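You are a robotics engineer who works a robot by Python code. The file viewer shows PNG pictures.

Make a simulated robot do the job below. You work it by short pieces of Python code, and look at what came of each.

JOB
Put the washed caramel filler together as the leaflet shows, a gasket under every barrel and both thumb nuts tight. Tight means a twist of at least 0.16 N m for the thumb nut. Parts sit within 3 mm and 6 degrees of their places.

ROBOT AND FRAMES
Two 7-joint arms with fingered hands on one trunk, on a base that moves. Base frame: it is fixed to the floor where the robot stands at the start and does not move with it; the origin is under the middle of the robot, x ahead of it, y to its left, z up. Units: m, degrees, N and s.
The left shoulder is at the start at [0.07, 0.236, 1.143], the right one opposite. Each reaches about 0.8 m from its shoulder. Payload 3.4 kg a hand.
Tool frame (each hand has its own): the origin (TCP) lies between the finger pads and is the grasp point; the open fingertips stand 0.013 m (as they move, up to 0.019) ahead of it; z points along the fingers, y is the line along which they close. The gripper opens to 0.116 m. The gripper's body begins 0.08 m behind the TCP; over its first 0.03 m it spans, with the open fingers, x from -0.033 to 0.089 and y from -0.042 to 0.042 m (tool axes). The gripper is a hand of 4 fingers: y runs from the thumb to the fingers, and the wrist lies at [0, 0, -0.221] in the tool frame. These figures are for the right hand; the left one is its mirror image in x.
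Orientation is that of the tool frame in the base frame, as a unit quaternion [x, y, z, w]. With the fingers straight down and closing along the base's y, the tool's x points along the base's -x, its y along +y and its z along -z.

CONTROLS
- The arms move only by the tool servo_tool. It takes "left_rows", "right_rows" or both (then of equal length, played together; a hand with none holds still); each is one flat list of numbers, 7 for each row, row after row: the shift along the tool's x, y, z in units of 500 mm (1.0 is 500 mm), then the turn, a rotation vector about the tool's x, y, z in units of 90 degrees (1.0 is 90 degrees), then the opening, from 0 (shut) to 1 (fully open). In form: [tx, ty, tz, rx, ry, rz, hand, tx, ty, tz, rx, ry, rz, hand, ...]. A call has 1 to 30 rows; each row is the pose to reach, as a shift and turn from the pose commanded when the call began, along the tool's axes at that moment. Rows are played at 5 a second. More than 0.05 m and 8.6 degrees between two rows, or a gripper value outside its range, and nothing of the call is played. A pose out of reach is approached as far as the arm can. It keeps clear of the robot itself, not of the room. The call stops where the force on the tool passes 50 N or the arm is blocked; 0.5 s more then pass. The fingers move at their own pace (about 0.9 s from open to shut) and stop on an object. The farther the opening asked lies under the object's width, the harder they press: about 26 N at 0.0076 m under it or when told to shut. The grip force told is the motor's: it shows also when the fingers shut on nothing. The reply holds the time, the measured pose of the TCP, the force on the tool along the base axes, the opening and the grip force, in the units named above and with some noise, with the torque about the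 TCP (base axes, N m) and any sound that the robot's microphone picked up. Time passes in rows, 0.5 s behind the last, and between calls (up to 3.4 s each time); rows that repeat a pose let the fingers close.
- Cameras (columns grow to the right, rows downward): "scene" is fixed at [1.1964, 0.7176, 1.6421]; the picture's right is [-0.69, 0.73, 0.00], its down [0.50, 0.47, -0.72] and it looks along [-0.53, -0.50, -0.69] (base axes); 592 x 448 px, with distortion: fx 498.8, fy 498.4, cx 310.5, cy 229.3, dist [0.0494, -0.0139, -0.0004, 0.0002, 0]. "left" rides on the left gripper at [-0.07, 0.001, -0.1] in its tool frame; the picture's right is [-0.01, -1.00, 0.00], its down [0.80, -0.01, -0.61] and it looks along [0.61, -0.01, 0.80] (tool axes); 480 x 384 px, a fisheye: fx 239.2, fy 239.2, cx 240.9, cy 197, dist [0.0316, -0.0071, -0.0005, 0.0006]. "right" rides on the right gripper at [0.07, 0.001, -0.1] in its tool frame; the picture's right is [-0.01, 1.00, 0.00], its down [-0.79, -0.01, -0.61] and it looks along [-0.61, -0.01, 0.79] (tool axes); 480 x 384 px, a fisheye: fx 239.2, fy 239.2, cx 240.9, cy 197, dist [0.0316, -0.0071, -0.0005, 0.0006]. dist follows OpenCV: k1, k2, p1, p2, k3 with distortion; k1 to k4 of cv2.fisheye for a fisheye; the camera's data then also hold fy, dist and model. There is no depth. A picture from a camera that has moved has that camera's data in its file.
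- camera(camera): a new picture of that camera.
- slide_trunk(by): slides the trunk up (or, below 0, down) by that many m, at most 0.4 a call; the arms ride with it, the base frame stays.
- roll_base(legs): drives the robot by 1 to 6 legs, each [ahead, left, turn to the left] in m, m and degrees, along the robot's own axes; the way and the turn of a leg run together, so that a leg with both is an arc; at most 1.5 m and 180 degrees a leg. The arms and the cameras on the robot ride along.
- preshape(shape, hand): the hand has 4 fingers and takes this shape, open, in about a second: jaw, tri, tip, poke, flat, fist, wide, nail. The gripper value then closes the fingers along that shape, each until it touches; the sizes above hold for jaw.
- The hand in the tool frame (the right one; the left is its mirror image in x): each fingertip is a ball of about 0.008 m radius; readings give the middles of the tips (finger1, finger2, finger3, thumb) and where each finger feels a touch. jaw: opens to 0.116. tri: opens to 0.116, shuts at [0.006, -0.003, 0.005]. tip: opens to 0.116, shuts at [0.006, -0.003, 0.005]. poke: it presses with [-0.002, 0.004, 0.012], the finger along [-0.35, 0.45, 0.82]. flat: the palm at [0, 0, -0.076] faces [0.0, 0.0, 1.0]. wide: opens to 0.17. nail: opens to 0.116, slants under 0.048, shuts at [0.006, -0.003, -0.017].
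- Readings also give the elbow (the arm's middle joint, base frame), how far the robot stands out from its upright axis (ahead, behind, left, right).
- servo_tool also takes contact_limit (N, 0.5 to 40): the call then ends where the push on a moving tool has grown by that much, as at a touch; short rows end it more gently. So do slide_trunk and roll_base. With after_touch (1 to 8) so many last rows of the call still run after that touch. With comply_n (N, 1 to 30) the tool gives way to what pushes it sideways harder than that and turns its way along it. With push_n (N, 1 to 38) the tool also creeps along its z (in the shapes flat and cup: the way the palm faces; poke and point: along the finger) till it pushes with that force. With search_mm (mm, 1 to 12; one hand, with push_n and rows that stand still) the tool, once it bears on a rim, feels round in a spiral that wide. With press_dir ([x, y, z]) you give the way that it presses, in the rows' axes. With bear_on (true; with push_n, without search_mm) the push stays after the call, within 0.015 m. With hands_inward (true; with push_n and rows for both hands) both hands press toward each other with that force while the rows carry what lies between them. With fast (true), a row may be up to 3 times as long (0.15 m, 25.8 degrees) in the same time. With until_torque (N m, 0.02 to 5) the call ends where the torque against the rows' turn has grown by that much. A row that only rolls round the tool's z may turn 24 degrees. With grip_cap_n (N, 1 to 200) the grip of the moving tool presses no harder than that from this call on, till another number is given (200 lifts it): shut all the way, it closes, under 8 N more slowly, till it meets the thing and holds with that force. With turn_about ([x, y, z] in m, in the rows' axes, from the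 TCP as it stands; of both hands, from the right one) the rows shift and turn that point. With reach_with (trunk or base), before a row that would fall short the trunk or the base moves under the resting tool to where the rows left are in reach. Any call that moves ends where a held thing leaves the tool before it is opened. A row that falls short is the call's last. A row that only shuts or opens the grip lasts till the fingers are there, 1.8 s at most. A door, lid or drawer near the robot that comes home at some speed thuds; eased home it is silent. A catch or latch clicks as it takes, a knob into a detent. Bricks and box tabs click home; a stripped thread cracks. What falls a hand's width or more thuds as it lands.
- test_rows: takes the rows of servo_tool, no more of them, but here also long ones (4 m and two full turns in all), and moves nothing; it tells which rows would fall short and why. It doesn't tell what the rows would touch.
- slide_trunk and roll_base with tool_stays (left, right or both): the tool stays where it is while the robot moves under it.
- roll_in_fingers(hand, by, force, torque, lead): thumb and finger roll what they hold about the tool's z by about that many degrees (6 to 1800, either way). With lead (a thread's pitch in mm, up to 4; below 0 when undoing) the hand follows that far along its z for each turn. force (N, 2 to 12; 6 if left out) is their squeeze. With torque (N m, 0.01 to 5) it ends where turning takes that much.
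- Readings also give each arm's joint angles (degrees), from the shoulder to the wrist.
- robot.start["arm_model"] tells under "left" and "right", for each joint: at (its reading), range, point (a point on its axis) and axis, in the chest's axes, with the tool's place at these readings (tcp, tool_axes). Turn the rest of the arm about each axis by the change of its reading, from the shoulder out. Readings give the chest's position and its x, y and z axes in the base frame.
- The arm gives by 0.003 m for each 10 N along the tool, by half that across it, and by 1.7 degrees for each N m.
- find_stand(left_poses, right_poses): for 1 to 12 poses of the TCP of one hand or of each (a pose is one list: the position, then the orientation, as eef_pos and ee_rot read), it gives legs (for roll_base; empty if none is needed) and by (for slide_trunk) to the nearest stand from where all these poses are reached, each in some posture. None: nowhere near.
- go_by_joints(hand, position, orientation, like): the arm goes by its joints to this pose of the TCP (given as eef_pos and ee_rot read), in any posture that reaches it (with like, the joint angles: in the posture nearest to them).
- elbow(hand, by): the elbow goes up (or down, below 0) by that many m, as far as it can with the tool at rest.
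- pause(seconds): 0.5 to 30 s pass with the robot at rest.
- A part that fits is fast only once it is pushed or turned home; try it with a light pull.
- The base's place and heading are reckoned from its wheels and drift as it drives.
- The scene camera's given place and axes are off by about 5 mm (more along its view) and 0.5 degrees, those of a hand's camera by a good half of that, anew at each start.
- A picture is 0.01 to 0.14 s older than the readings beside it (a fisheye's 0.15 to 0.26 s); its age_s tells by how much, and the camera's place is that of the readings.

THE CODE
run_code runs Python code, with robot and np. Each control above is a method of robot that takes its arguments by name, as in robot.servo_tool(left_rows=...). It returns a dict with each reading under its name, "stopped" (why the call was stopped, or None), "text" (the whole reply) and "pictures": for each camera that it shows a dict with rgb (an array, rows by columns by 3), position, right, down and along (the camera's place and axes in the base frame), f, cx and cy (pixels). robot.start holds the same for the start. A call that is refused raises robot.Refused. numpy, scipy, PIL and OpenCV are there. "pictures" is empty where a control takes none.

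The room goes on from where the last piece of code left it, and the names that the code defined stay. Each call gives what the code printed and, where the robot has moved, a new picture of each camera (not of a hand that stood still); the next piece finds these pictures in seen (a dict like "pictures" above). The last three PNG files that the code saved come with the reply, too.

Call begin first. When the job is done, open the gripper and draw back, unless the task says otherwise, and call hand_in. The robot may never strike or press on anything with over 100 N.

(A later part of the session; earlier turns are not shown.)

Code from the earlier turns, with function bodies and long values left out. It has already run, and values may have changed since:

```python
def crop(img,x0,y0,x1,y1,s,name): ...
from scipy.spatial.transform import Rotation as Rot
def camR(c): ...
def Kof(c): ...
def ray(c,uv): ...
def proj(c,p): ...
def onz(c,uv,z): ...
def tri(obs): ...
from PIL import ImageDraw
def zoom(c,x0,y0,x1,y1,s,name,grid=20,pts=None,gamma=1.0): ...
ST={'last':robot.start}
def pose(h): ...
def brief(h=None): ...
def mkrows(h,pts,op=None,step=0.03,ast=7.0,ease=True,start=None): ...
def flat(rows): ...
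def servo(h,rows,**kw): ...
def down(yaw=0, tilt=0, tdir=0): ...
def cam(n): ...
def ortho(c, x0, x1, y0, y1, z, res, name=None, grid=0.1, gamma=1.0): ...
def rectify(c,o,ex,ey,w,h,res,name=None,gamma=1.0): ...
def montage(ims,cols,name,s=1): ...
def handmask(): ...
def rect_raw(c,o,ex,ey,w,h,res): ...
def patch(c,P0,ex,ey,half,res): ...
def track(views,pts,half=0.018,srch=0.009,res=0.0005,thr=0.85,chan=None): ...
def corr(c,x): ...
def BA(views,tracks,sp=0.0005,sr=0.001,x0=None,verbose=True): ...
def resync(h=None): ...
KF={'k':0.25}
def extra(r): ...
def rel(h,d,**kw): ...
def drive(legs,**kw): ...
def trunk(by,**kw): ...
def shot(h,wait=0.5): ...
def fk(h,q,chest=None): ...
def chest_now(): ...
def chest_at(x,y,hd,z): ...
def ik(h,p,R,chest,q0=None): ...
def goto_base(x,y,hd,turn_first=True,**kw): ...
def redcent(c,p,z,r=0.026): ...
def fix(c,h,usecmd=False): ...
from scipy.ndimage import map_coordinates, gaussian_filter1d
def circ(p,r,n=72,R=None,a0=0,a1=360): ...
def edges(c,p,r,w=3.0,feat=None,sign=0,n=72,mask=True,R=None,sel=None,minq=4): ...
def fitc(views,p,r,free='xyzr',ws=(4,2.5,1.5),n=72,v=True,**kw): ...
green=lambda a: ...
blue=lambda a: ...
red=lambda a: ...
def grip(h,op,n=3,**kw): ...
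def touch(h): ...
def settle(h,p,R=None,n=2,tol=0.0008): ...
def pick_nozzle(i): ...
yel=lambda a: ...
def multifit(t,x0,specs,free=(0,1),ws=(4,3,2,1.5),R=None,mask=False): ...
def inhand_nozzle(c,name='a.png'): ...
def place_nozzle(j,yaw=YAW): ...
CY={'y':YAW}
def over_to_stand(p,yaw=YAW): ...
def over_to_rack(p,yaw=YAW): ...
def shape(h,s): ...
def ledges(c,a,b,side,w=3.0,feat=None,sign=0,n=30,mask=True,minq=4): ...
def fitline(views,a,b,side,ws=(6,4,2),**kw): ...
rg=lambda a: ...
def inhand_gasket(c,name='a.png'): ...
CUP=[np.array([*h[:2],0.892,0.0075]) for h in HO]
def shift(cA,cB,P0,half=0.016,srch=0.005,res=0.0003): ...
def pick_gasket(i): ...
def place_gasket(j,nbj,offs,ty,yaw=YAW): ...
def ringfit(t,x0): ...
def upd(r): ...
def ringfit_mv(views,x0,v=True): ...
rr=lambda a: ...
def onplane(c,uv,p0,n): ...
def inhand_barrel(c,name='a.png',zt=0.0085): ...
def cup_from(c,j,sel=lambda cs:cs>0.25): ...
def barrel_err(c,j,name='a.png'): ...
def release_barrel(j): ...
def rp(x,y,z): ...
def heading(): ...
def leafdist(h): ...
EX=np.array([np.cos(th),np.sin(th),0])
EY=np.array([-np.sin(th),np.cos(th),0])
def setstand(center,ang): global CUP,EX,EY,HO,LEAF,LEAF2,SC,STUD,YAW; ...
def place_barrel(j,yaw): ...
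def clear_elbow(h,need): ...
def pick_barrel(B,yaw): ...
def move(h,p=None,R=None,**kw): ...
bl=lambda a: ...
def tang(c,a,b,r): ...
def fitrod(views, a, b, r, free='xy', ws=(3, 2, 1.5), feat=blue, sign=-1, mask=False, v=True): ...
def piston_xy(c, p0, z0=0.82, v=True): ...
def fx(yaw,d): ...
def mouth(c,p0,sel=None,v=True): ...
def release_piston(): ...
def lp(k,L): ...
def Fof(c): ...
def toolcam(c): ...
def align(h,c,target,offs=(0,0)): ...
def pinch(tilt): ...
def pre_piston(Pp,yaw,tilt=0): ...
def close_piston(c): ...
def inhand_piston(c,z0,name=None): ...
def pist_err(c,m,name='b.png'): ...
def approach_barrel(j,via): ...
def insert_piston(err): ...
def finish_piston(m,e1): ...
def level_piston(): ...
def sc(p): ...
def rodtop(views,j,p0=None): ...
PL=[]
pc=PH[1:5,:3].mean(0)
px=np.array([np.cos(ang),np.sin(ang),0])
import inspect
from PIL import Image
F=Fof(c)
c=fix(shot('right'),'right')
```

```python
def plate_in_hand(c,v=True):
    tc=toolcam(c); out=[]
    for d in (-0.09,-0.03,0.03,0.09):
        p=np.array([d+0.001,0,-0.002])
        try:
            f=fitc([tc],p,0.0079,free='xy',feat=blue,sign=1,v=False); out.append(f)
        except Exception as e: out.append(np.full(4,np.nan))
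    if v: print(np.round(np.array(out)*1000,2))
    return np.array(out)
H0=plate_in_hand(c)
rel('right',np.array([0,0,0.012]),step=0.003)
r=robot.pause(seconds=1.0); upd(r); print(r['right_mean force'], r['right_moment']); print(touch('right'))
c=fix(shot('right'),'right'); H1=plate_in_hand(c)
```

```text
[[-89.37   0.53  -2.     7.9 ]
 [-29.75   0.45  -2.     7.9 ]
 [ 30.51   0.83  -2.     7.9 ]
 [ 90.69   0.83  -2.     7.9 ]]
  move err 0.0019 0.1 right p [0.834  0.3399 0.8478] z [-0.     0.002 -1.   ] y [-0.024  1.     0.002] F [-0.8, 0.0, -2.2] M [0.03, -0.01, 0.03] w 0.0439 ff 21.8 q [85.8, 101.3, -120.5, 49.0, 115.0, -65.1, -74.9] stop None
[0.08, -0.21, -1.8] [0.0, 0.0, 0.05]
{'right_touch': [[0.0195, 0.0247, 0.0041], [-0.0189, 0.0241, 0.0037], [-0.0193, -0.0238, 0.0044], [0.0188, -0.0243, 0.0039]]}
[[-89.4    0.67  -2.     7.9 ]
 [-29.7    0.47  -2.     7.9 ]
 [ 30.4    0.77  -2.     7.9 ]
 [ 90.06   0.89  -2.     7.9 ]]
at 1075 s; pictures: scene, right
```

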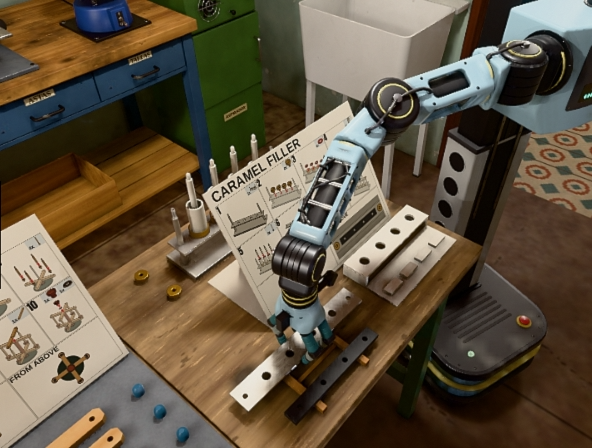

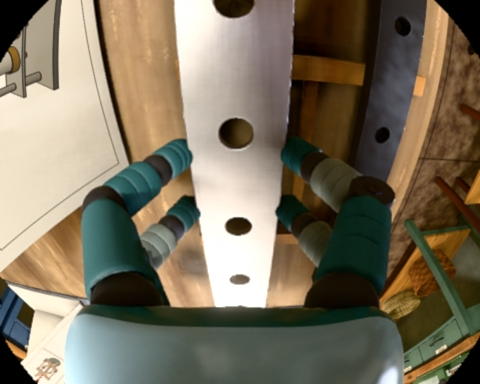

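```python
KF['k']=0.3
move('right',np.array([0.834,0.345,0.90]),down(1.5),step=0.012)
trunk(0.14)
resync('right') if 'h' in str(inspect.signature(resync)) else resync()
brief('right')
move('right',np.array([0.80,0.345,1.17]),down(1.5),step=0.02)
move('right',np.array([0.71,0.32,1.17]),down(1.5),step=0.02)
print(leafdist('right')); print(touch('right'))
c=fix(shot('right'),'right'); H1=plate_in_hand(c)
print(ST['last']['chest position'], ST['last']['left_eef_pos'])
```

```text
move err 0.0004 0.3 right p [0.8343 0.3451 0.8998] z [-0.002  0.004 -1.   ] y [-0.024  1.     0.004] F [-0.4, -0.4, -2.7] M [0.0, 0.01, 0.02] w 0.0439 ff 22.1 q [83.5, 106.5, -104.4, 55.4, 103.8, -74.1, -70.1] stop None
chest [0.0559, 0.3812, 1.3409] None
right p [0.8342 0.3458 1.0396] z [-0.002  0.002 -1.   ] y [-0.024  1.     0.002] F [1.1, -0.1, -2.6] M [0.01, -0.05, -0.01] w 0.0439 ff 22.5 q [85.8, 106.6, -105.8, 55.2, 102.7, -74.5, -70.1] stop None
  move err 0.0025 0.4 right p [0.7979 0.3439 1.1708] z [ 0.002  0.    -1.   ] y [-0.032  0.999 -0.   ] F [-0.2, -0.8, -2.0] M [0.0, 0.0, 0.02] w 0.044 ff 22.1 q [80.1, 118.3, -77.4, 72.5, 93.2, -94.8, -62.4] stop None
  move err 0.0008 0.4 right p [0.71   0.3198 1.1692] z [ 0.004  0.    -1.   ] y [-0.032  0.999 -0.   ] F [0.4, 0.0, -1.3] M [0.0, 0.01, 0.0] w 0.044 ff 21.8 q [83.4, 137.7, -79.8, 100.5, 95.7, -94.5, -53.8] stop None
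[0.282 0.282 0.222]
{'right_touch': [[0.0191, 0.0242, 0.0043], [-0.0189, 0.0243, 0.0038], [-0.0189, -0.0237, 0.0035], [0.0188, -0.0239, 0.0045]]}
[[-89.45   0.31  -2.     7.9 ]
 [-30.07  -0.38  -2.     7.9 ]
 [ 30.31   0.24  -2.     7.9 ]
 [ 90.19   0.82  -2.     7.9 ]]
[0.0553, 0.381, 1.3378] [-0.0801, 0.7896, 1.2011]
at 1085 s; pictures: scene, right, left
```

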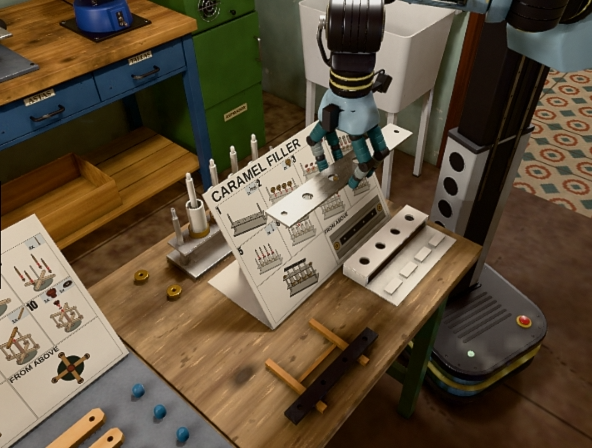

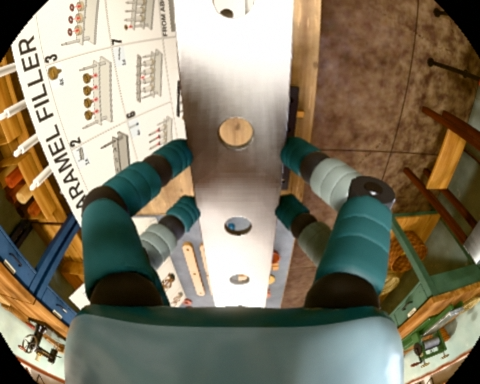

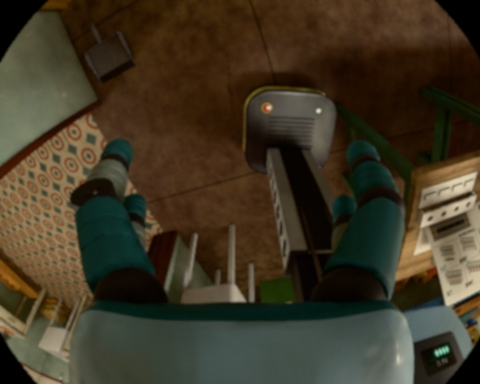

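```python
goto_base(0.055,0.14,74.4)
print(ST['last']['robot x, y, heading'])
drive([[0,0,-15]])
print(ST['last']['robot x, y, heading']); brief('right'); print(leafdist('right'), touch('right'))
resync('right') if 'h' in str(inspect.signature(resync)) else resync()
move('right',np.array([0.68,-0.075,1.15]),down(3.2),step=0.02)
CY['y']=3.2
c=fix(shot('right'),'right'); VP=[c]
zoom(c,120,0,480,300,3.5,'z1.png',grid=1000,pts=[s for s in STUD]+[np.array([q[0],q[1],1.044]) for q in CUP])
```

```text
base [0.0568, 0.1455, 74.4] None [0.452, 0.263, 0.548, 0.696]
[0.0568, 0.1455, 74.4]
base [0.0528, 0.1417, 59.6] None [0.454, 0.263, 0.548, 0.695]
[0.0528, 0.1417, 59.6]
right p [ 0.6729 -0.0839  1.1702] z [ 0.002 -0.002 -1.   ] y [ 0.24   0.971 -0.002] F [0.0, 0.2, -2.4] M [0.0, 0.04, 0.0] w 0.044 ff 22.0 q [83.3, 137.6, -79.8, 100.4, 95.7, -94.7, -53.4] stop None
[0.28  0.362 0.21 ] {'right_touch': [[0.0181, 0.0239, 0.0041], [-0.0186, 0.0237, 0.0034], [-0.0186, -0.0239, 0.0046], [0.0193, -0.0244, 0.0035]]}
  move err 0.0027 0.1 right p [ 0.678  -0.0757  1.1483] z [-0.002 -0.    -1.   ] y [-0.056  0.998  0.   ] F [0.6, 0.2, -2.8] M [-0.02, 0.02, -0.07] w 0.044 ff 22.2 q [84.0, 135.8, -83.2, 100.1, 94.7, -91.9, -69.1] stop None
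at 1091 s; pictures: scene, right, left, z1.png
```

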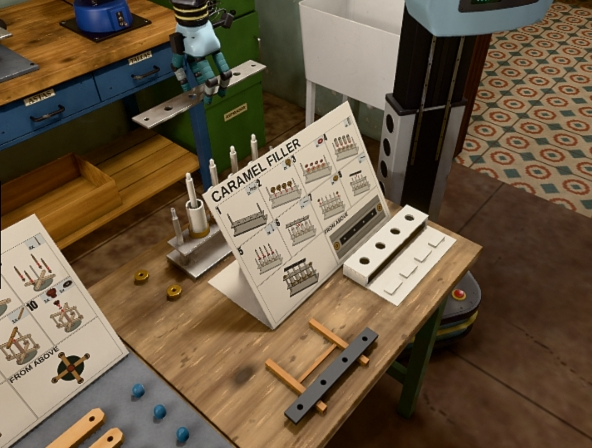

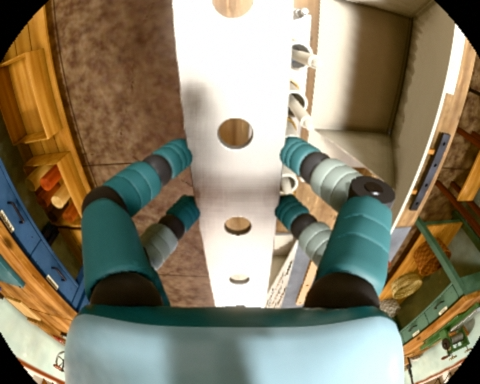

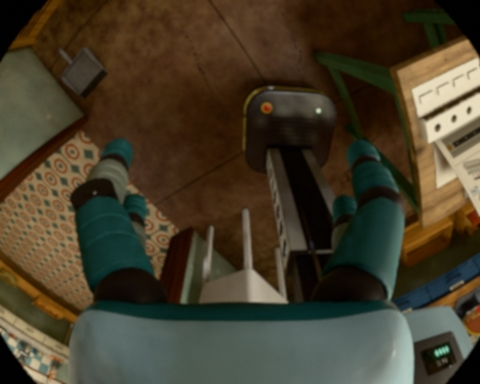

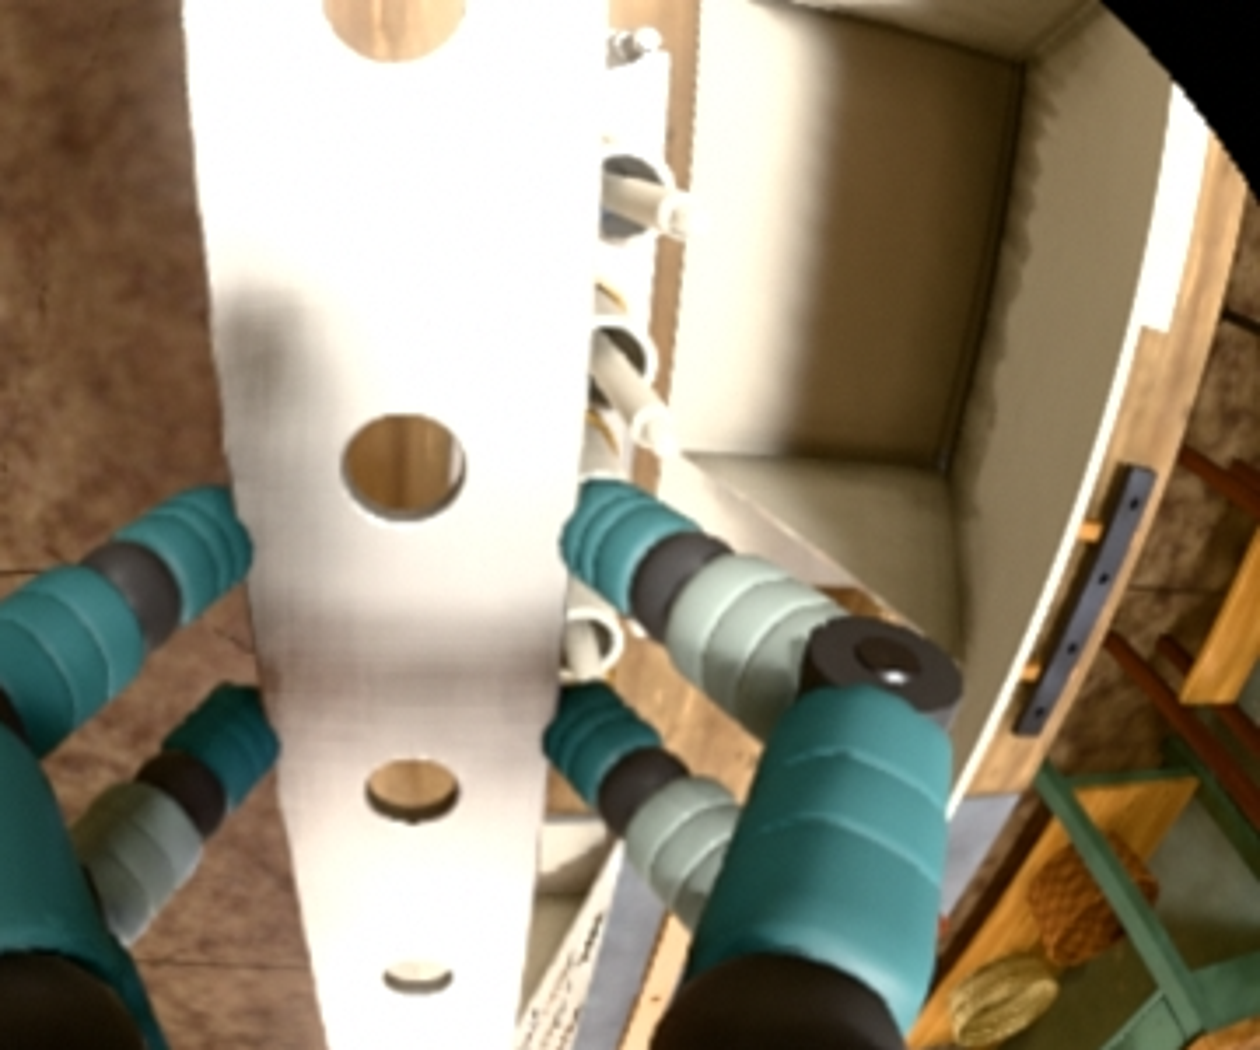

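```python
move('right',np.array([0.64,-0.125,1.09]),down(3.2),step=0.02)
c=fix(shot('right'),'right'); VP.append(c)
def mark(c,x0,y0,x1,y1,s,name,pts=(),circs=(),gamma=1.0):
    im=c['rgb'][y0:y1,x0:x1].astype(np.float32)/255
    im=(np.clip(im,0,1)**gamma*255).astype(np.uint8)
    I=Image.fromarray(im).resize((int((x1-x0)*s),int((y1-y0)*s)),Image.BICUBIC); D=ImageDraw.Draw(I)
    def uv(p):
        u=np.array(proj(c,np.array(p[:3],float))).ravel(); return ((u[0]+0.5-x0)*s,(u[1]+0.5-y0)*s)
    for p in pts:
        a,b=uv(p); D.line([a-5,b,a+5,b],fill=(255,0,0)); D.line([a,b-5,a,b+5],fill=(255,0,0))
    for p,r in circs:
        for t in np.linspace(0,2*np.pi,24,endpoint=False):
            a,b=uv(np.array(p[:3])+r*np.array([np.cos(t),np.sin(t),0])); D.ellipse([a-1,b-1,a+1,b+1],fill=(0,200,0))
    if name: I.save(name)
    return I
mark(c,260,0,480,260,4.5,'z1.png',pts=[s for s in STUD]+[np.array([q[0],q[1],1.044]) for q in CUP],circs=[([q[0],q[1],0.965],0.018) for q in CUP],gamma=2.0)
```

```text
move err 0.0017 0.1 right p [ 0.6397 -0.1249  1.0883] z [ 0.  0. -1.] y [-0.054  0.999  0.   ] F [0.9, -0.3, -1.5] M [0.0, -0.01, -0.02] w 0.044 ff 22.2 q [86.4, 145.7, -94.8, 103.6, 91.3, -82.7, -76.0] stop None
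at 1094 s; pictures: scene, right, z1.png
```

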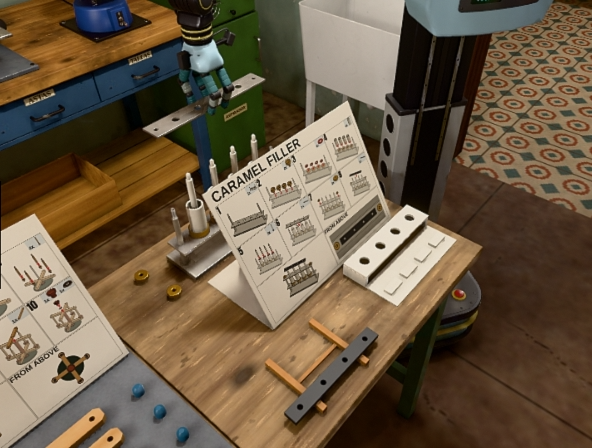

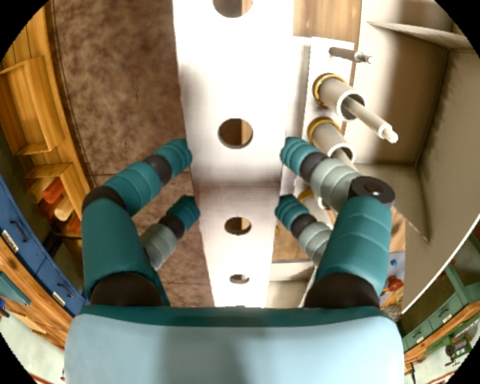

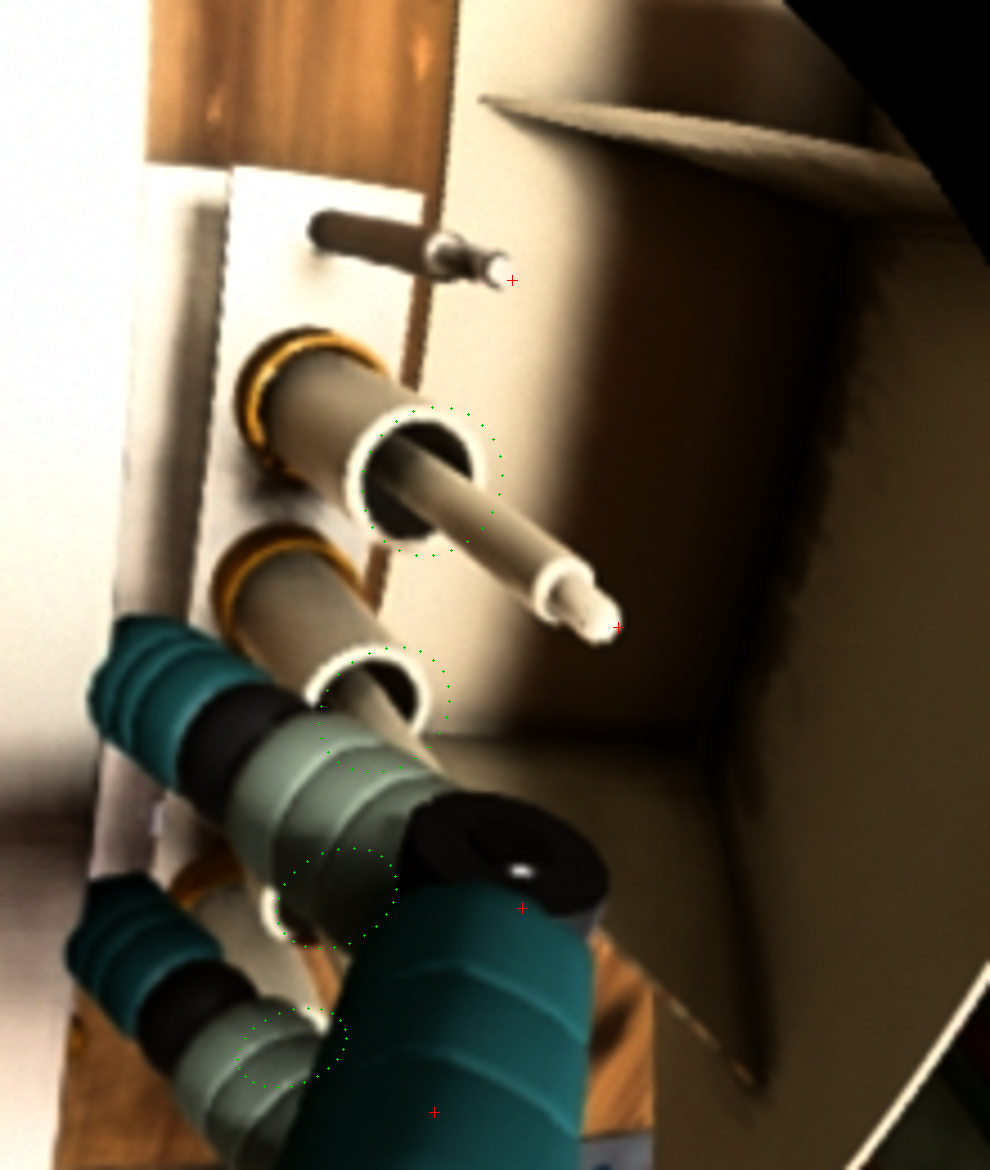

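```python
ims=[]
VQ=[]
for dx,dy,z in ((-0.05,-0.10,1.035),(0.01,-0.10,1.035),(0.06,-0.10,1.035),(0.10,-0.10,1.035)):
    p=SC+EX*dx+EY*dy; p[2]=z
    move('right',p,down(3.2),step=0.02,contact_limit=4)
    c=fix(shot('right'),'right'); VQ.append(c)
    ims.append(mark(c,270,0,480,260,3,None,pts=[s for s in STUD]+[np.array([q[0],q[1],1.044]) for q in CUP],gamma=1.6))
W_=Image.new('RGB',(630*2,780*2))
for i,I in enumerate(ims): W_.paste(I,((i%2)*630,(i//2)*780))
W_.save('z1.png')
```

```text
move err 0.0011 0.1 right p [ 0.6651 -0.1022  1.0342] z [ 0.  0. -1.] y [-0.054  0.999  0.   ] F [0.8, -0.4, -2.3] M [0.01, 0.02, 0.0] w 0.044 ff 21.4 q [90.6, 137.9, -104.3, 98.4, 87.5, -76.4, -72.9] stop None
  move err 0.0007 0.5 right p [ 0.7258 -0.0988  1.0344] z [-0.002 -0.006 -1.   ] y [-0.062  0.998 -0.006] F [-0.2, -0.5, -1.6] M [0.04, 0.02, 0.01] w 0.044 ff 21.9 q [92.5, 125.6, -105.0, 82.2, 90.1, -77.0, -77.2] stop None
  move err 0.0024 0.5 right p [ 0.7762 -0.0936  1.036 ] z [ 0.    -0.006 -1.   ] y [-0.062  0.998 -0.006] F [0.6, -0.9, -2.1] M [-0.01, -0.02, -0.02] w 0.044 ff 21.9 q [97.0, 114.2, -108.3, 65.5, 92.1, -78.0, -82.6] stop None
  move err 0.0018 0.1 right p [ 0.8155 -0.0953  1.0347] z [ 0.  0. -1.] y [-0.054  0.999  0.   ] F [0.6, 0.3, -1.8] M [-0.01, -0.01, 0.0] w 0.044 ff 21.9 q [100.0, 102.4, -115.7, 46.3, 99.6, -77.0, -90.4] stop None
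at 1107 s; pictures: scene, right, z1.png
```

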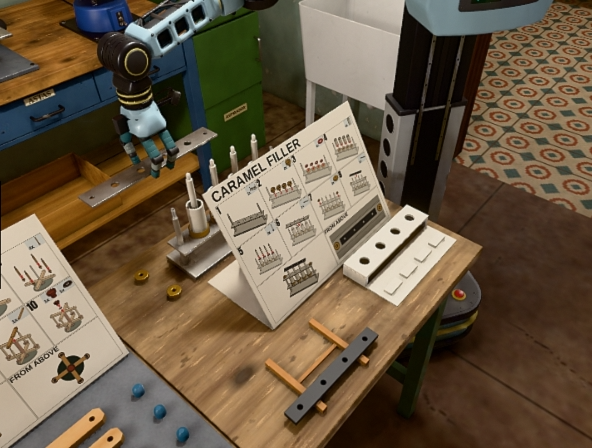

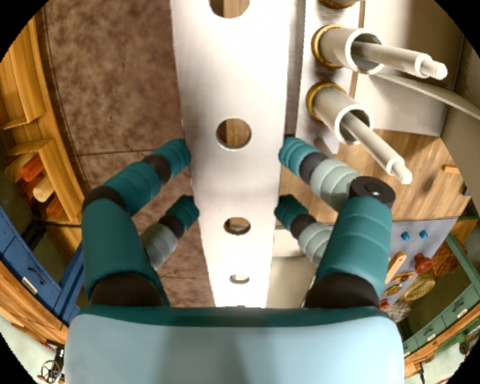

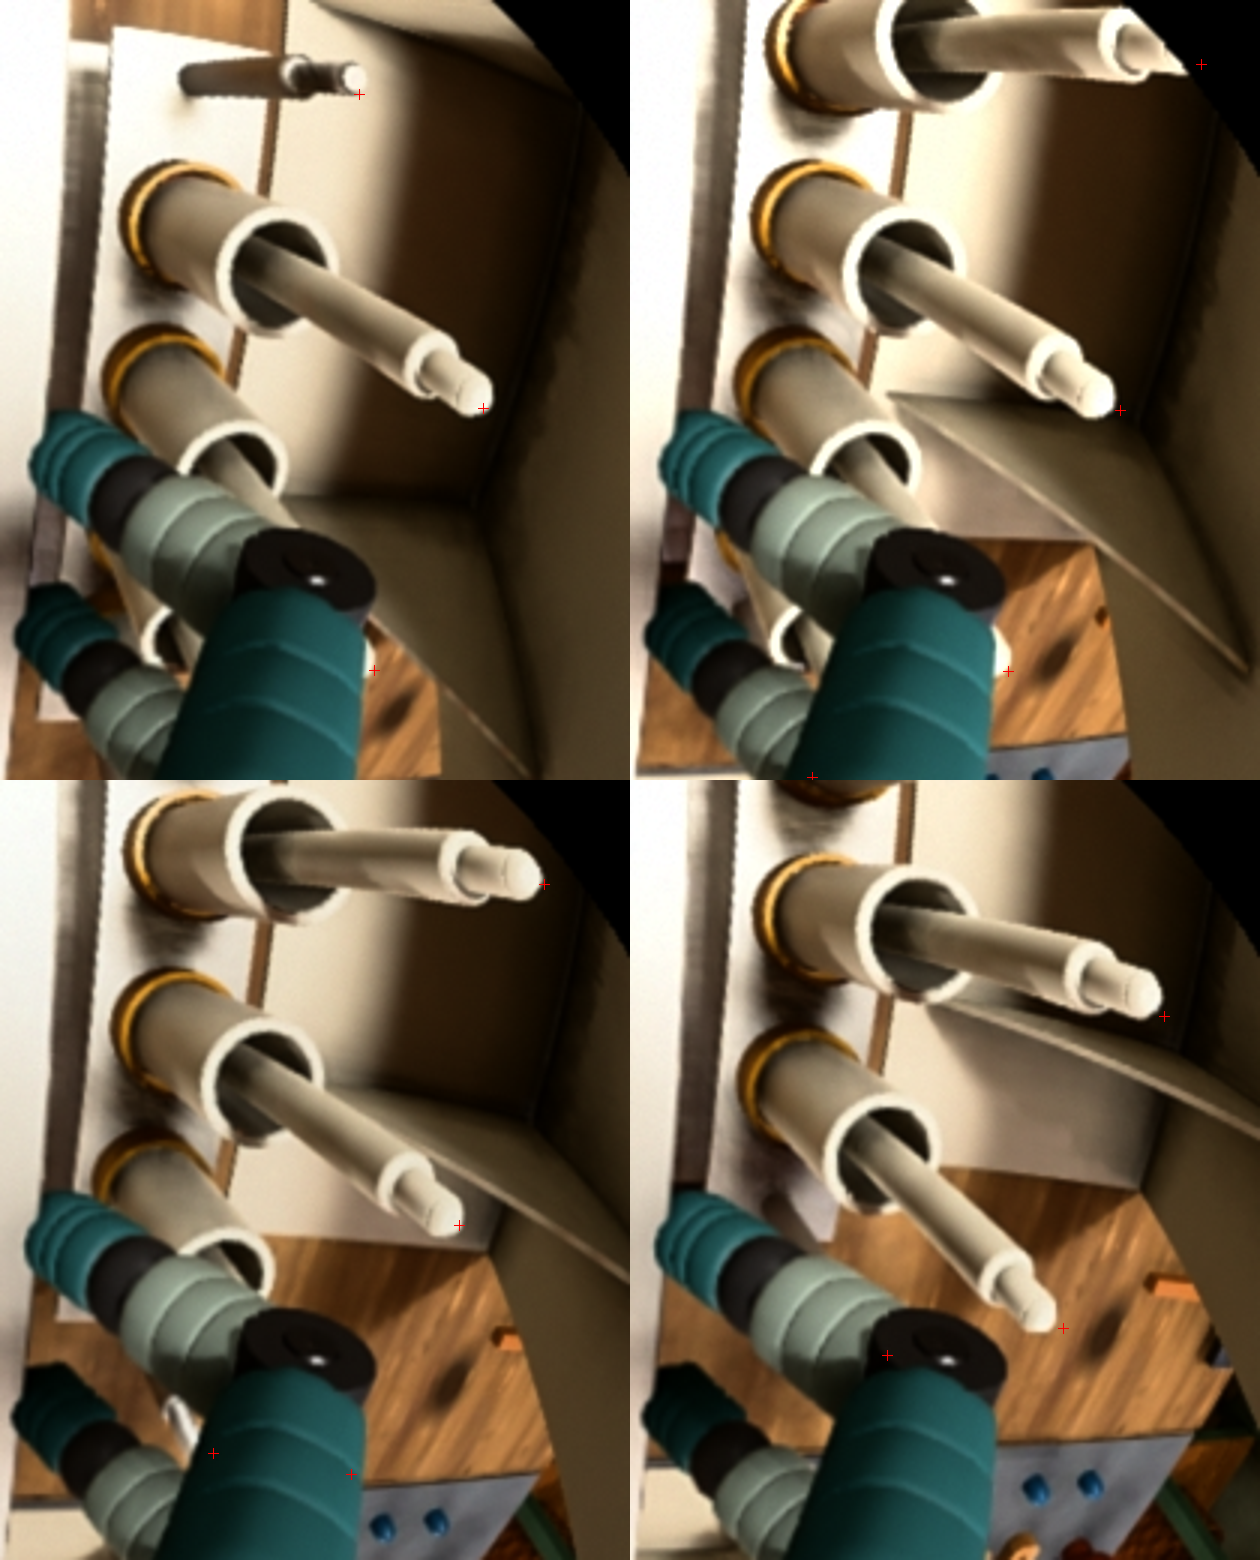

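```python
for c in VP+VQ:
    H=plate_in_hand(c,v=False)
    print(np.round(H[:,0]*1000,1),np.round(H[:,1]*1000,2))
print(ST['last']['right_fingertips'],touch('right'))
for j in range(4):
    for k,c in enumerate(VQ):
        p=np.array([CUP[j][0],CUP[j][1]-0.004,0.965])
        u=np.array(proj(c,p)).ravel()
        if u[1]<20 or u[1]>135: continue
        try:
            m=mouth(c,p); print(j,k,np.round(m,4))
        except Exception as e: print(j,k,e)
ims=[mark(c,160,0,320,310,2.5,None) for c in [PL[-1],VP[0],VQ[0],VQ[3]]]
W_=Image.new('RGB',(1600,775))
for i,I in enumerate(ims): W_.paste(I,(i*400,0))
W_.save('z1.png')
mark(VQ[0],320,5,400,45,14,'z2.png',gamma=1.3)
```

```text
[-89.7 -29.7  30.1  89.4] [0.13 0.23 0.66 0.66]
[-89.6 -29.6  30.1  89.3] [0.15 0.45 0.68 0.69]
[-89.5 -29.6  30.1  89. ] [0.17 0.46 0.59 0.69]
[-89.6 -29.7  30.2  89.5] [0.1  0.44 0.56 0.61]
[-89.5 -29.7  30.2  89.5] [-1.11 -0.34  0.11  0.56]
[-89.3 -29.7  30.2  89.2] [-1.18 -0.27  0.22  0.73]
[[0.0196, 0.0287, 0.0034], [-0.0194, 0.0287, 0.0035], [-0.0187, -0.0291, 0.0042], [0.0178, -0.0297, 0.0037]] {'right_touch': [[0.0194, 0.0227, 0.004], [-0.0187, 0.0242, 0.0043], [-0.0188, -0.0235, 0.0035], [0.0171, -0.0254, 0.0038]]}
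mouth [ 0.6189 -0.0067  0.964 ] [62] 0.11
0 0 [ 0.6189 -0.0067  0.964 ]
mouth [ 0.6792 -0.0063  0.964 ] [63] 0.18
1 1 [ 0.6792 -0.0063  0.964 ]
mouth [ 0.6797 -0.0052  0.964 ] [56] 0.08
1 2 [ 0.6797 -0.0052  0.964 ]
mouth [ 0.7398 -0.0009  0.964 ] [64] 0.13
2 2 [ 0.7398 -0.0009  0.964 ]
mouth [ 0.7385 -0.0026  0.964 ] [60] 0.13
2 3 [ 0.7385 -0.0026  0.964 ]
mouth [0.7989 0.0005 0.964 ] [63] 0.18
3 3 [0.7989 0.0005 0.964 ]
at 1107 s; pictures: z1.png, z2.png
```

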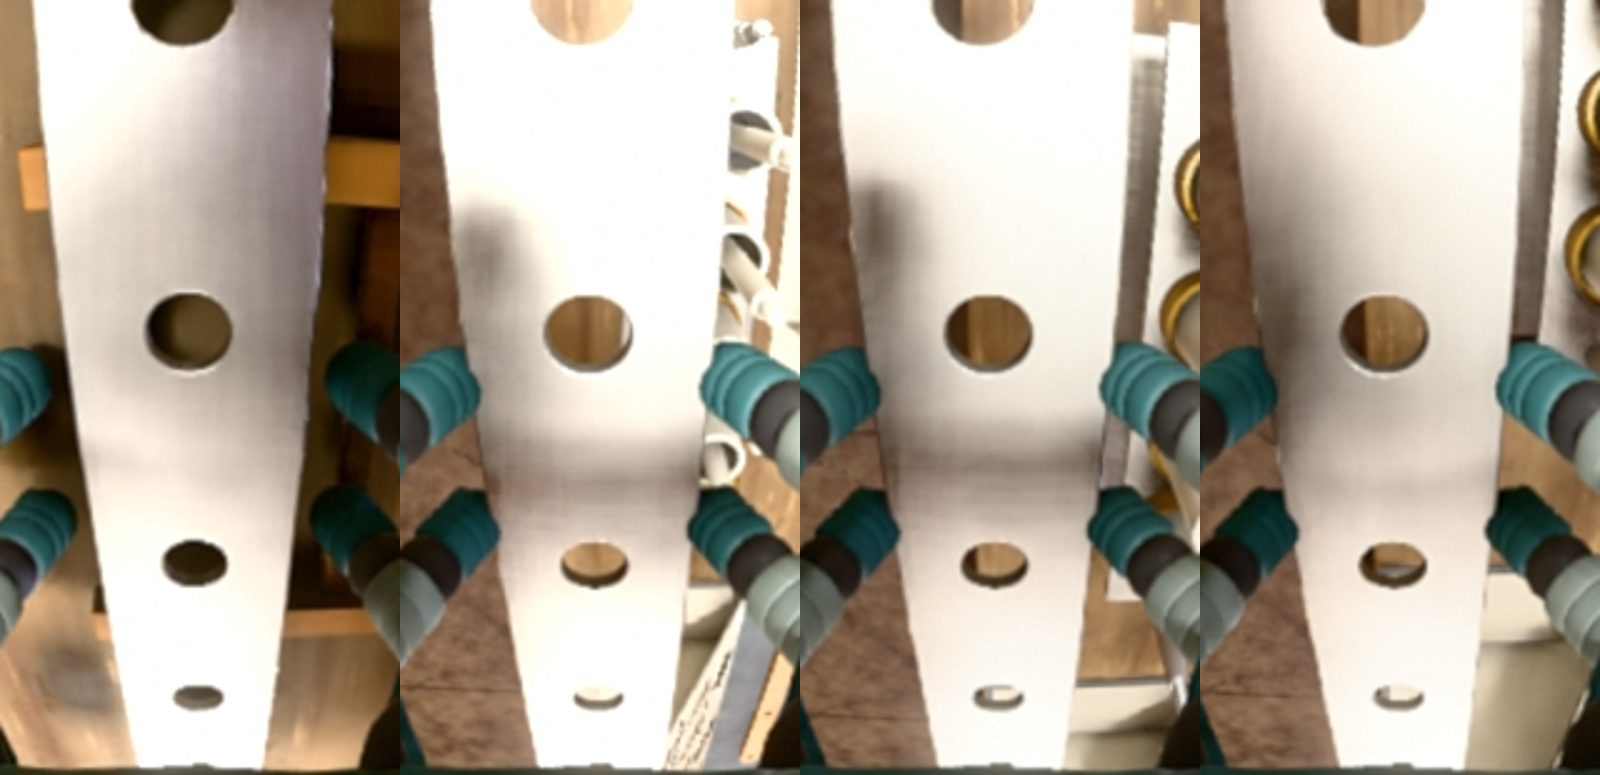

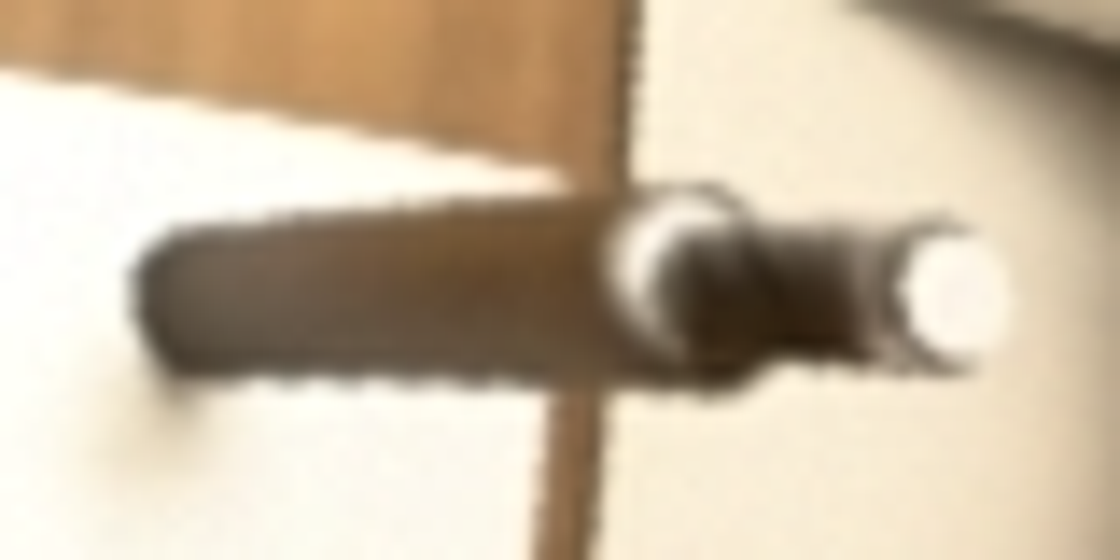

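```python
def edgepts(c,a,b,w=0.004,n=40,sign=0,ch=None):
    """edge points near 3D segment a-b (horizontal), back-projected on its plane"""
    a=np.array(a,float); b=np.array(b,float); t=(b-a)/np.linalg.norm(b-a); nn=np.array([-t[1],t[0],0])
    g=c['rgb'].astype(float); g=g.mean(2) if ch is None else g[...,ch]
    ss=np.linspace(-w,w,81); out=[]
    for f in np.linspace(0,1,n):
        P_=a+(b-a)*f+ss[:,None]*nn
        uv=np.array([np.array(proj(c,p)).ravel() for p in P_[[0,40,80]]])
        if uv.min()<2 or uv[:,0].max()>477 or uv[:,1].max()>381: continue
        U=np.stack([np.polyval(np.polyfit([-w,0,w],uv[:,k],2),ss) for k in (0,1)],1)
        v=map_coordinates(g,[U[:,1],U[:,0]],order=3,mode='nearest')
        d=np.gradient(gaussian_filter1d(v,3))
        d=np.abs(d) if sign==0 else d*sign
        i=np.argmax(d[3:-3])+3
        if d[i]<0.5: continue
        out.append(np.r_[P_[i],d[i]])
    return np.array(out)
def linefit(E,x0):
    x=E[:,0]-x0; y=E[:,1]; k=np.ones(len(x),bool)
    for _ in range(4):
        co=np.polyfit(x[k],y[k],1); r=y-np.polyval(co,x); s=max(1.48*np.median(np.abs(r[k])),1e-4); k=np.abs(r)<2.5*s
    return np.degrees(np.arctan(co[0])),co[1],s,k.sum()
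setstand(np.array([0.7091,-0.0033,0]),2.6)
ims=[]
for c in [VP[1]]+VQ:
    ims.append(ortho(c,0.52,0.90,-0.07,0.09,0.8886,0.0004,None,grid=0.02,gamma=1.0))
print(type(ims[0]), np.array(ims[0]).shape)
montage(ims,5,'z1.png')
```

```text
<class 'PIL.Image.Image'> (950, 400, 3)
at 1107 s; pictures: z1.png
```

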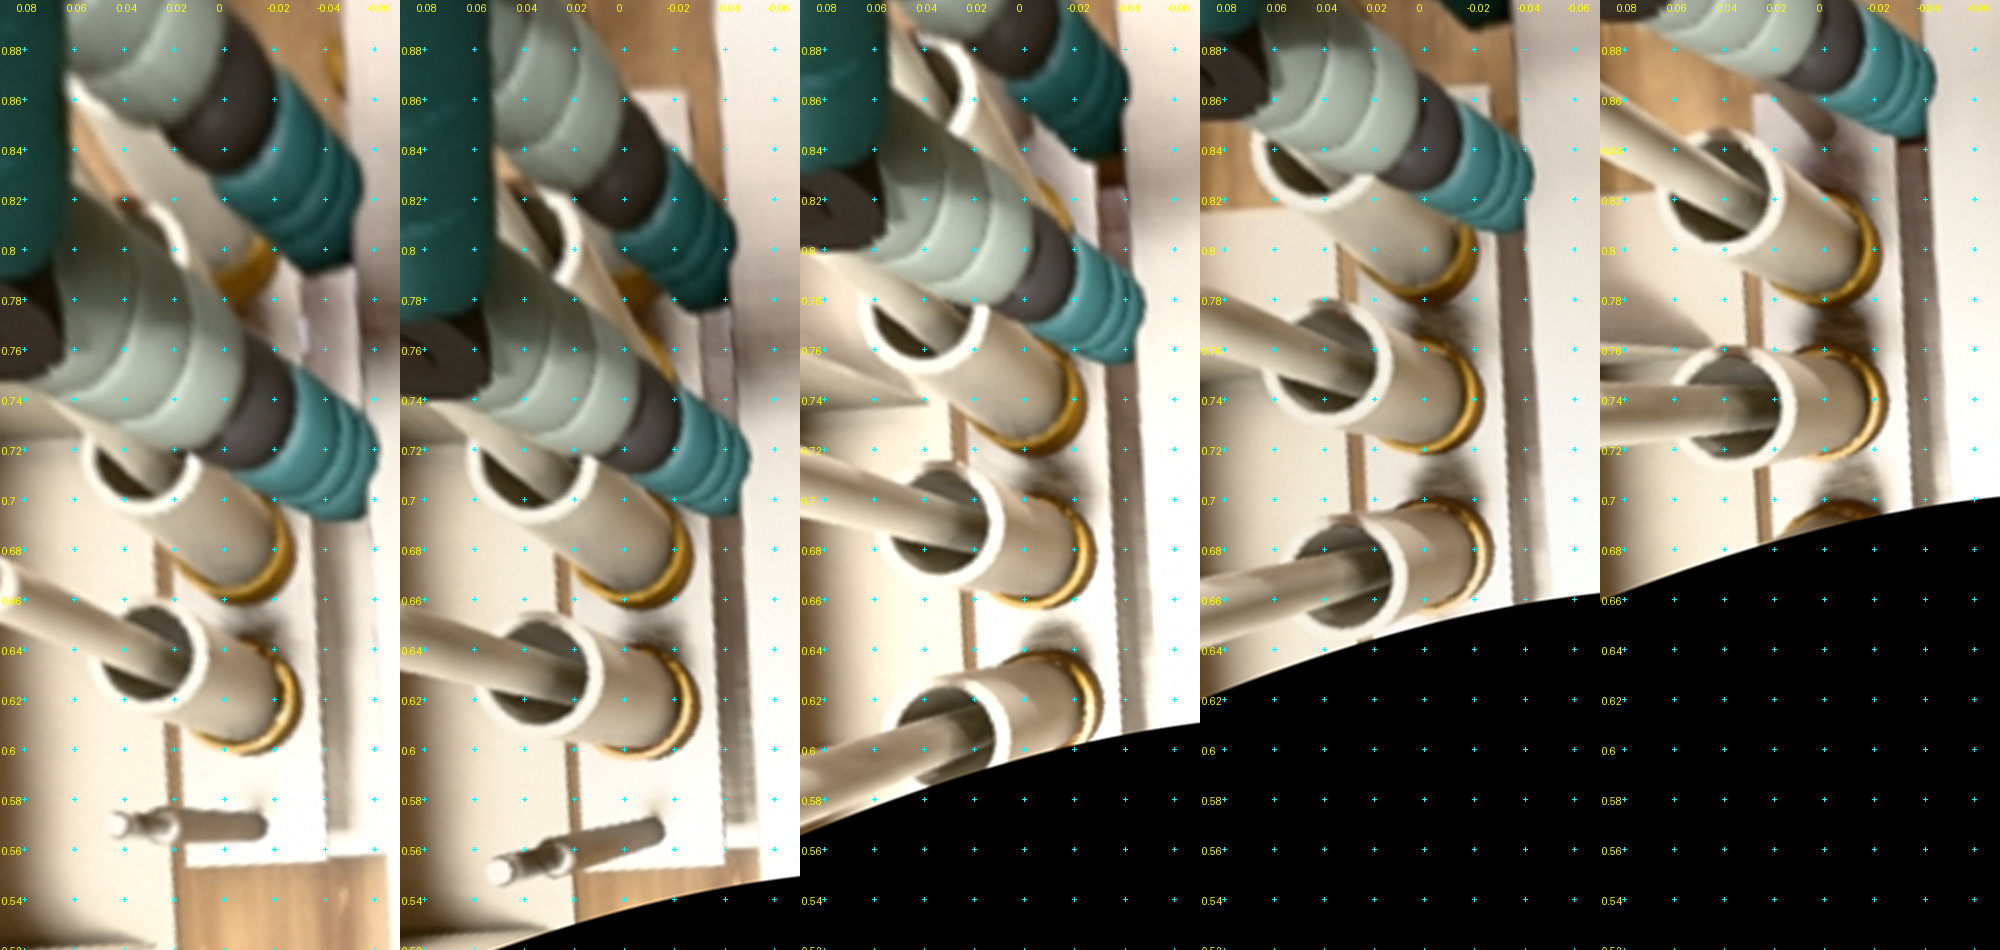

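```python
def P3(x,y,z): p=SC+EX*x+EY*y; p[2]=z; return p
rng=[((-0.15,0.07),(-0.15,-0.02)),((-0.15,0.06),(-0.15,-0.01)),((-0.09,0.04),(-0.08,0.04)),((-0.04,0.10),(-0.04,0.09)),((-0.005,0.13),(-0.02,0.15))]
for c,(rn,rf) in zip([VP[1]]+VQ,rng):
    En=edgepts(c,P3(rn[0],-0.029,0.8886),P3(rn[1],-0.029,0.8886),w=0.004,n=80,sign=1)
    Ef=edgepts(c,P3(rf[0],0.027,0.8886),P3(rf[1],0.027,0.8886),w=0.003,n=80,sign=-1,ch=2)
    print('near',np.round(linefit(En,0.709),4),'far',np.round(linefit(Ef,0.709),4))
for c in [VP[1],VQ[0]]:
    E=edgepts(c,P3(-0.155,-0.025,0.8886),P3(-0.155,-0.008,0.8886),w=0.004,n=20,sign=-1,ch=2)
    print('near end',np.median((E[:,:2]-SC[:2])@EX[:2]))
for c,ys in [(VQ[0],(-0.027,-0.012)),(VQ[2],(-0.027,-0.018))]:
    E=edgepts(c,P3(0.155,ys[0],0.8886),P3(0.155,ys[1],0.8886),w=0.004,n=20,sign=1,ch=2)
    print('far end',np.median((E[:,:2]-SC[:2])@EX[:2]))
# near stud top
u0=(320+955/14-0.5,5+297/14-0.5)
print('stud',onz(VQ[0],u0,0.985))
mark(VP[1],320,40,400,80,14,'z2.png',gamma=1.3)
for j in range(4):
    vs=[c for c in VQ if 20<np.array(proj(c,P3(-0.09+0.06*j,0,1.03))).ravel()[1]<170]
    for c in vs:
        try: print(j,np.round(sc(fitc([c],P3(-0.09+0.06*j,0,1.030),0.0063,free='xy',feat=green,sign=-1,v=False)[:3]),4))
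        except Exception as e: print(j,e)
```

```text
near [ 2.8313 -0.0332  0.0003 59.    ] far [ 2.6595  0.0229  0.0002 33.    ]
near [ 2.812  -0.0323  0.0003 62.    ] far [ 2.6259  0.0239  0.0001 34.    ]
near [ 2.774  -0.0336  0.0002 80.    ] far [ 2.6274  0.0227  0.0002 35.    ]
near [ 2.597  -0.0326  0.0002 76.    ] far [ 2.4154  0.0239  0.0001 28.    ]
near [ 2.7681 -0.0342  0.0002 80.    ] far [ 2.5891  0.0222  0.0002 34.    ]
near end -0.1549
near end -0.1566
far end 0.15399999999999997
far end 0.15630000000000002
stud [ 0.5671 -0.009   0.985 ]
0 [-90.9543   0.4107]
1 [-30.3567  -2.4588]
1 [-28.289   -1.1512]
2 [29.9199  0.7381]
2 [28.8288 -1.1642]
3 [88.7686 -1.3967]
at 1107 s; pictures: z2.png
```

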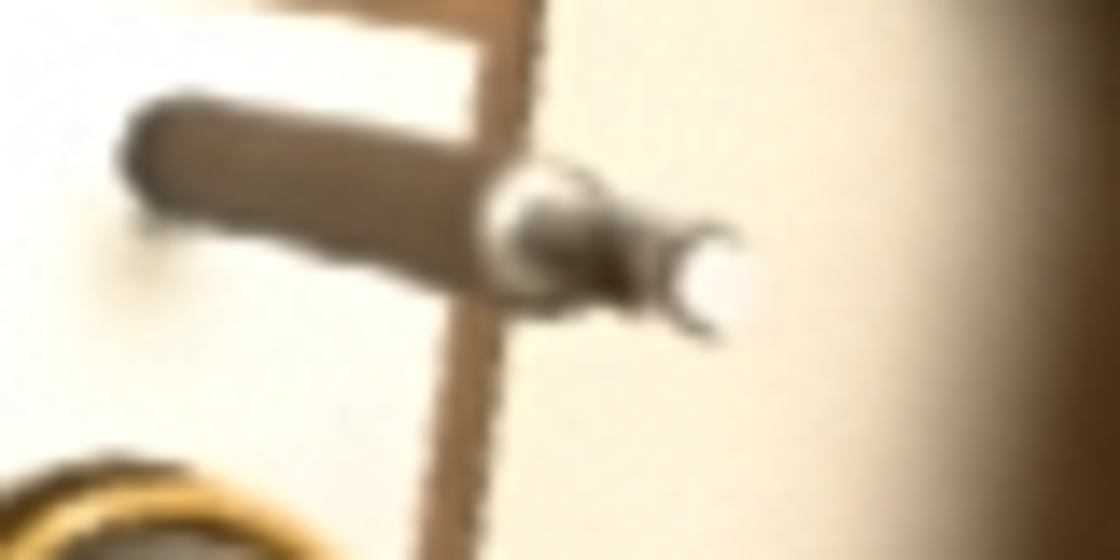

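```python
setstand(np.array([0.7088,-0.004,0]),2.67)
move('right',np.array([0.80,-0.095,1.085]),down(2.1),step=0.015)
move('right',np.array([0.7088,-0.0045,1.085]),down(2.1),step=0.015)
move('right',np.array([0.7088,-0.0045,1.062]),down(2.1),step=0.008,contact_limit=2.5)
c=fix(shot('right'),'right'); H=plate_in_hand(c); print(c['tp'],Fof(c).as_euler('xyz',degrees=True), Rot.from_matrix(c['tR']).as_quat() if not isinstance(c['tR'],Rot) else c['tR'].as_quat())
print(leafdist('right'))
def holes_pic(c,name='z1.png',gamma=1.5):
    ims=[mark(c,205,0,265,45,10,None,gamma=gamma),mark(c,205,110,265,155,10,None,gamma=gamma),mark(c,207,203,267,248,10,None,gamma=gamma),mark(c,210,256,270,301,10,None,gamma=gamma)]
    W_=Image.new('RGB',(1200,900))
    for i,I in enumerate(ims): W_.paste(I,((i%2)*600,(i//2)*450))
    W_.save(name)
holes_pic(c)
```

```text
move err 0.0009 0.1 right p [ 0.8004 -0.0957  1.0846] z [-0.002 -0.    -1.   ] y [-0.036  0.999  0.   ] F [-0.6, 0.2, -1.9] M [0.0, 0.02, 0.0] w 0.044 ff 21.8 q [96.7, 109.6, -99.1, 57.5, 89.6, -86.4, -84.7] stop None
  move err 0.0021 0.2 right p [ 0.7089 -0.0027  1.086 ] z [-0.002 -0.002 -1.   ] y [-0.036  0.999 -0.002] F [0.4, 0.2, -1.5] M [0.0, -0.03, -0.01] w 0.044 ff 22.2 q [96.8, 124.4, -98.3, 98.5, 85.8, -87.9, -58.3] stop None
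  move err 0.0010 0.1 right p [ 0.7081 -0.0051  1.0617] z [-0.002 -0.    -1.   ] y [-0.036  0.999  0.   ] F [-0.5, -0.8, -3.2] M [-0.04, -0.01, -0.04] w 0.044 ff 22.6 q [96.5, 123.9, -102.2, 97.4, 85.5, -83.7, -58.7] stop None
[[-89.53  -1.42  -2.     7.9 ]
 [-29.66  -0.29  -2.     7.9 ]
 [ 29.93   0.2   -2.     7.9 ]
 [ 89.17   0.83  -2.     7.9 ]]
[ 0.7077 -0.0049  1.0619] [0.     0.     2.1166] [-0.0185  0.9998 -0.001  -0.0013]
[0.271 0.227 0.111]
at 1114 s; pictures: scene, right, z1.png
```

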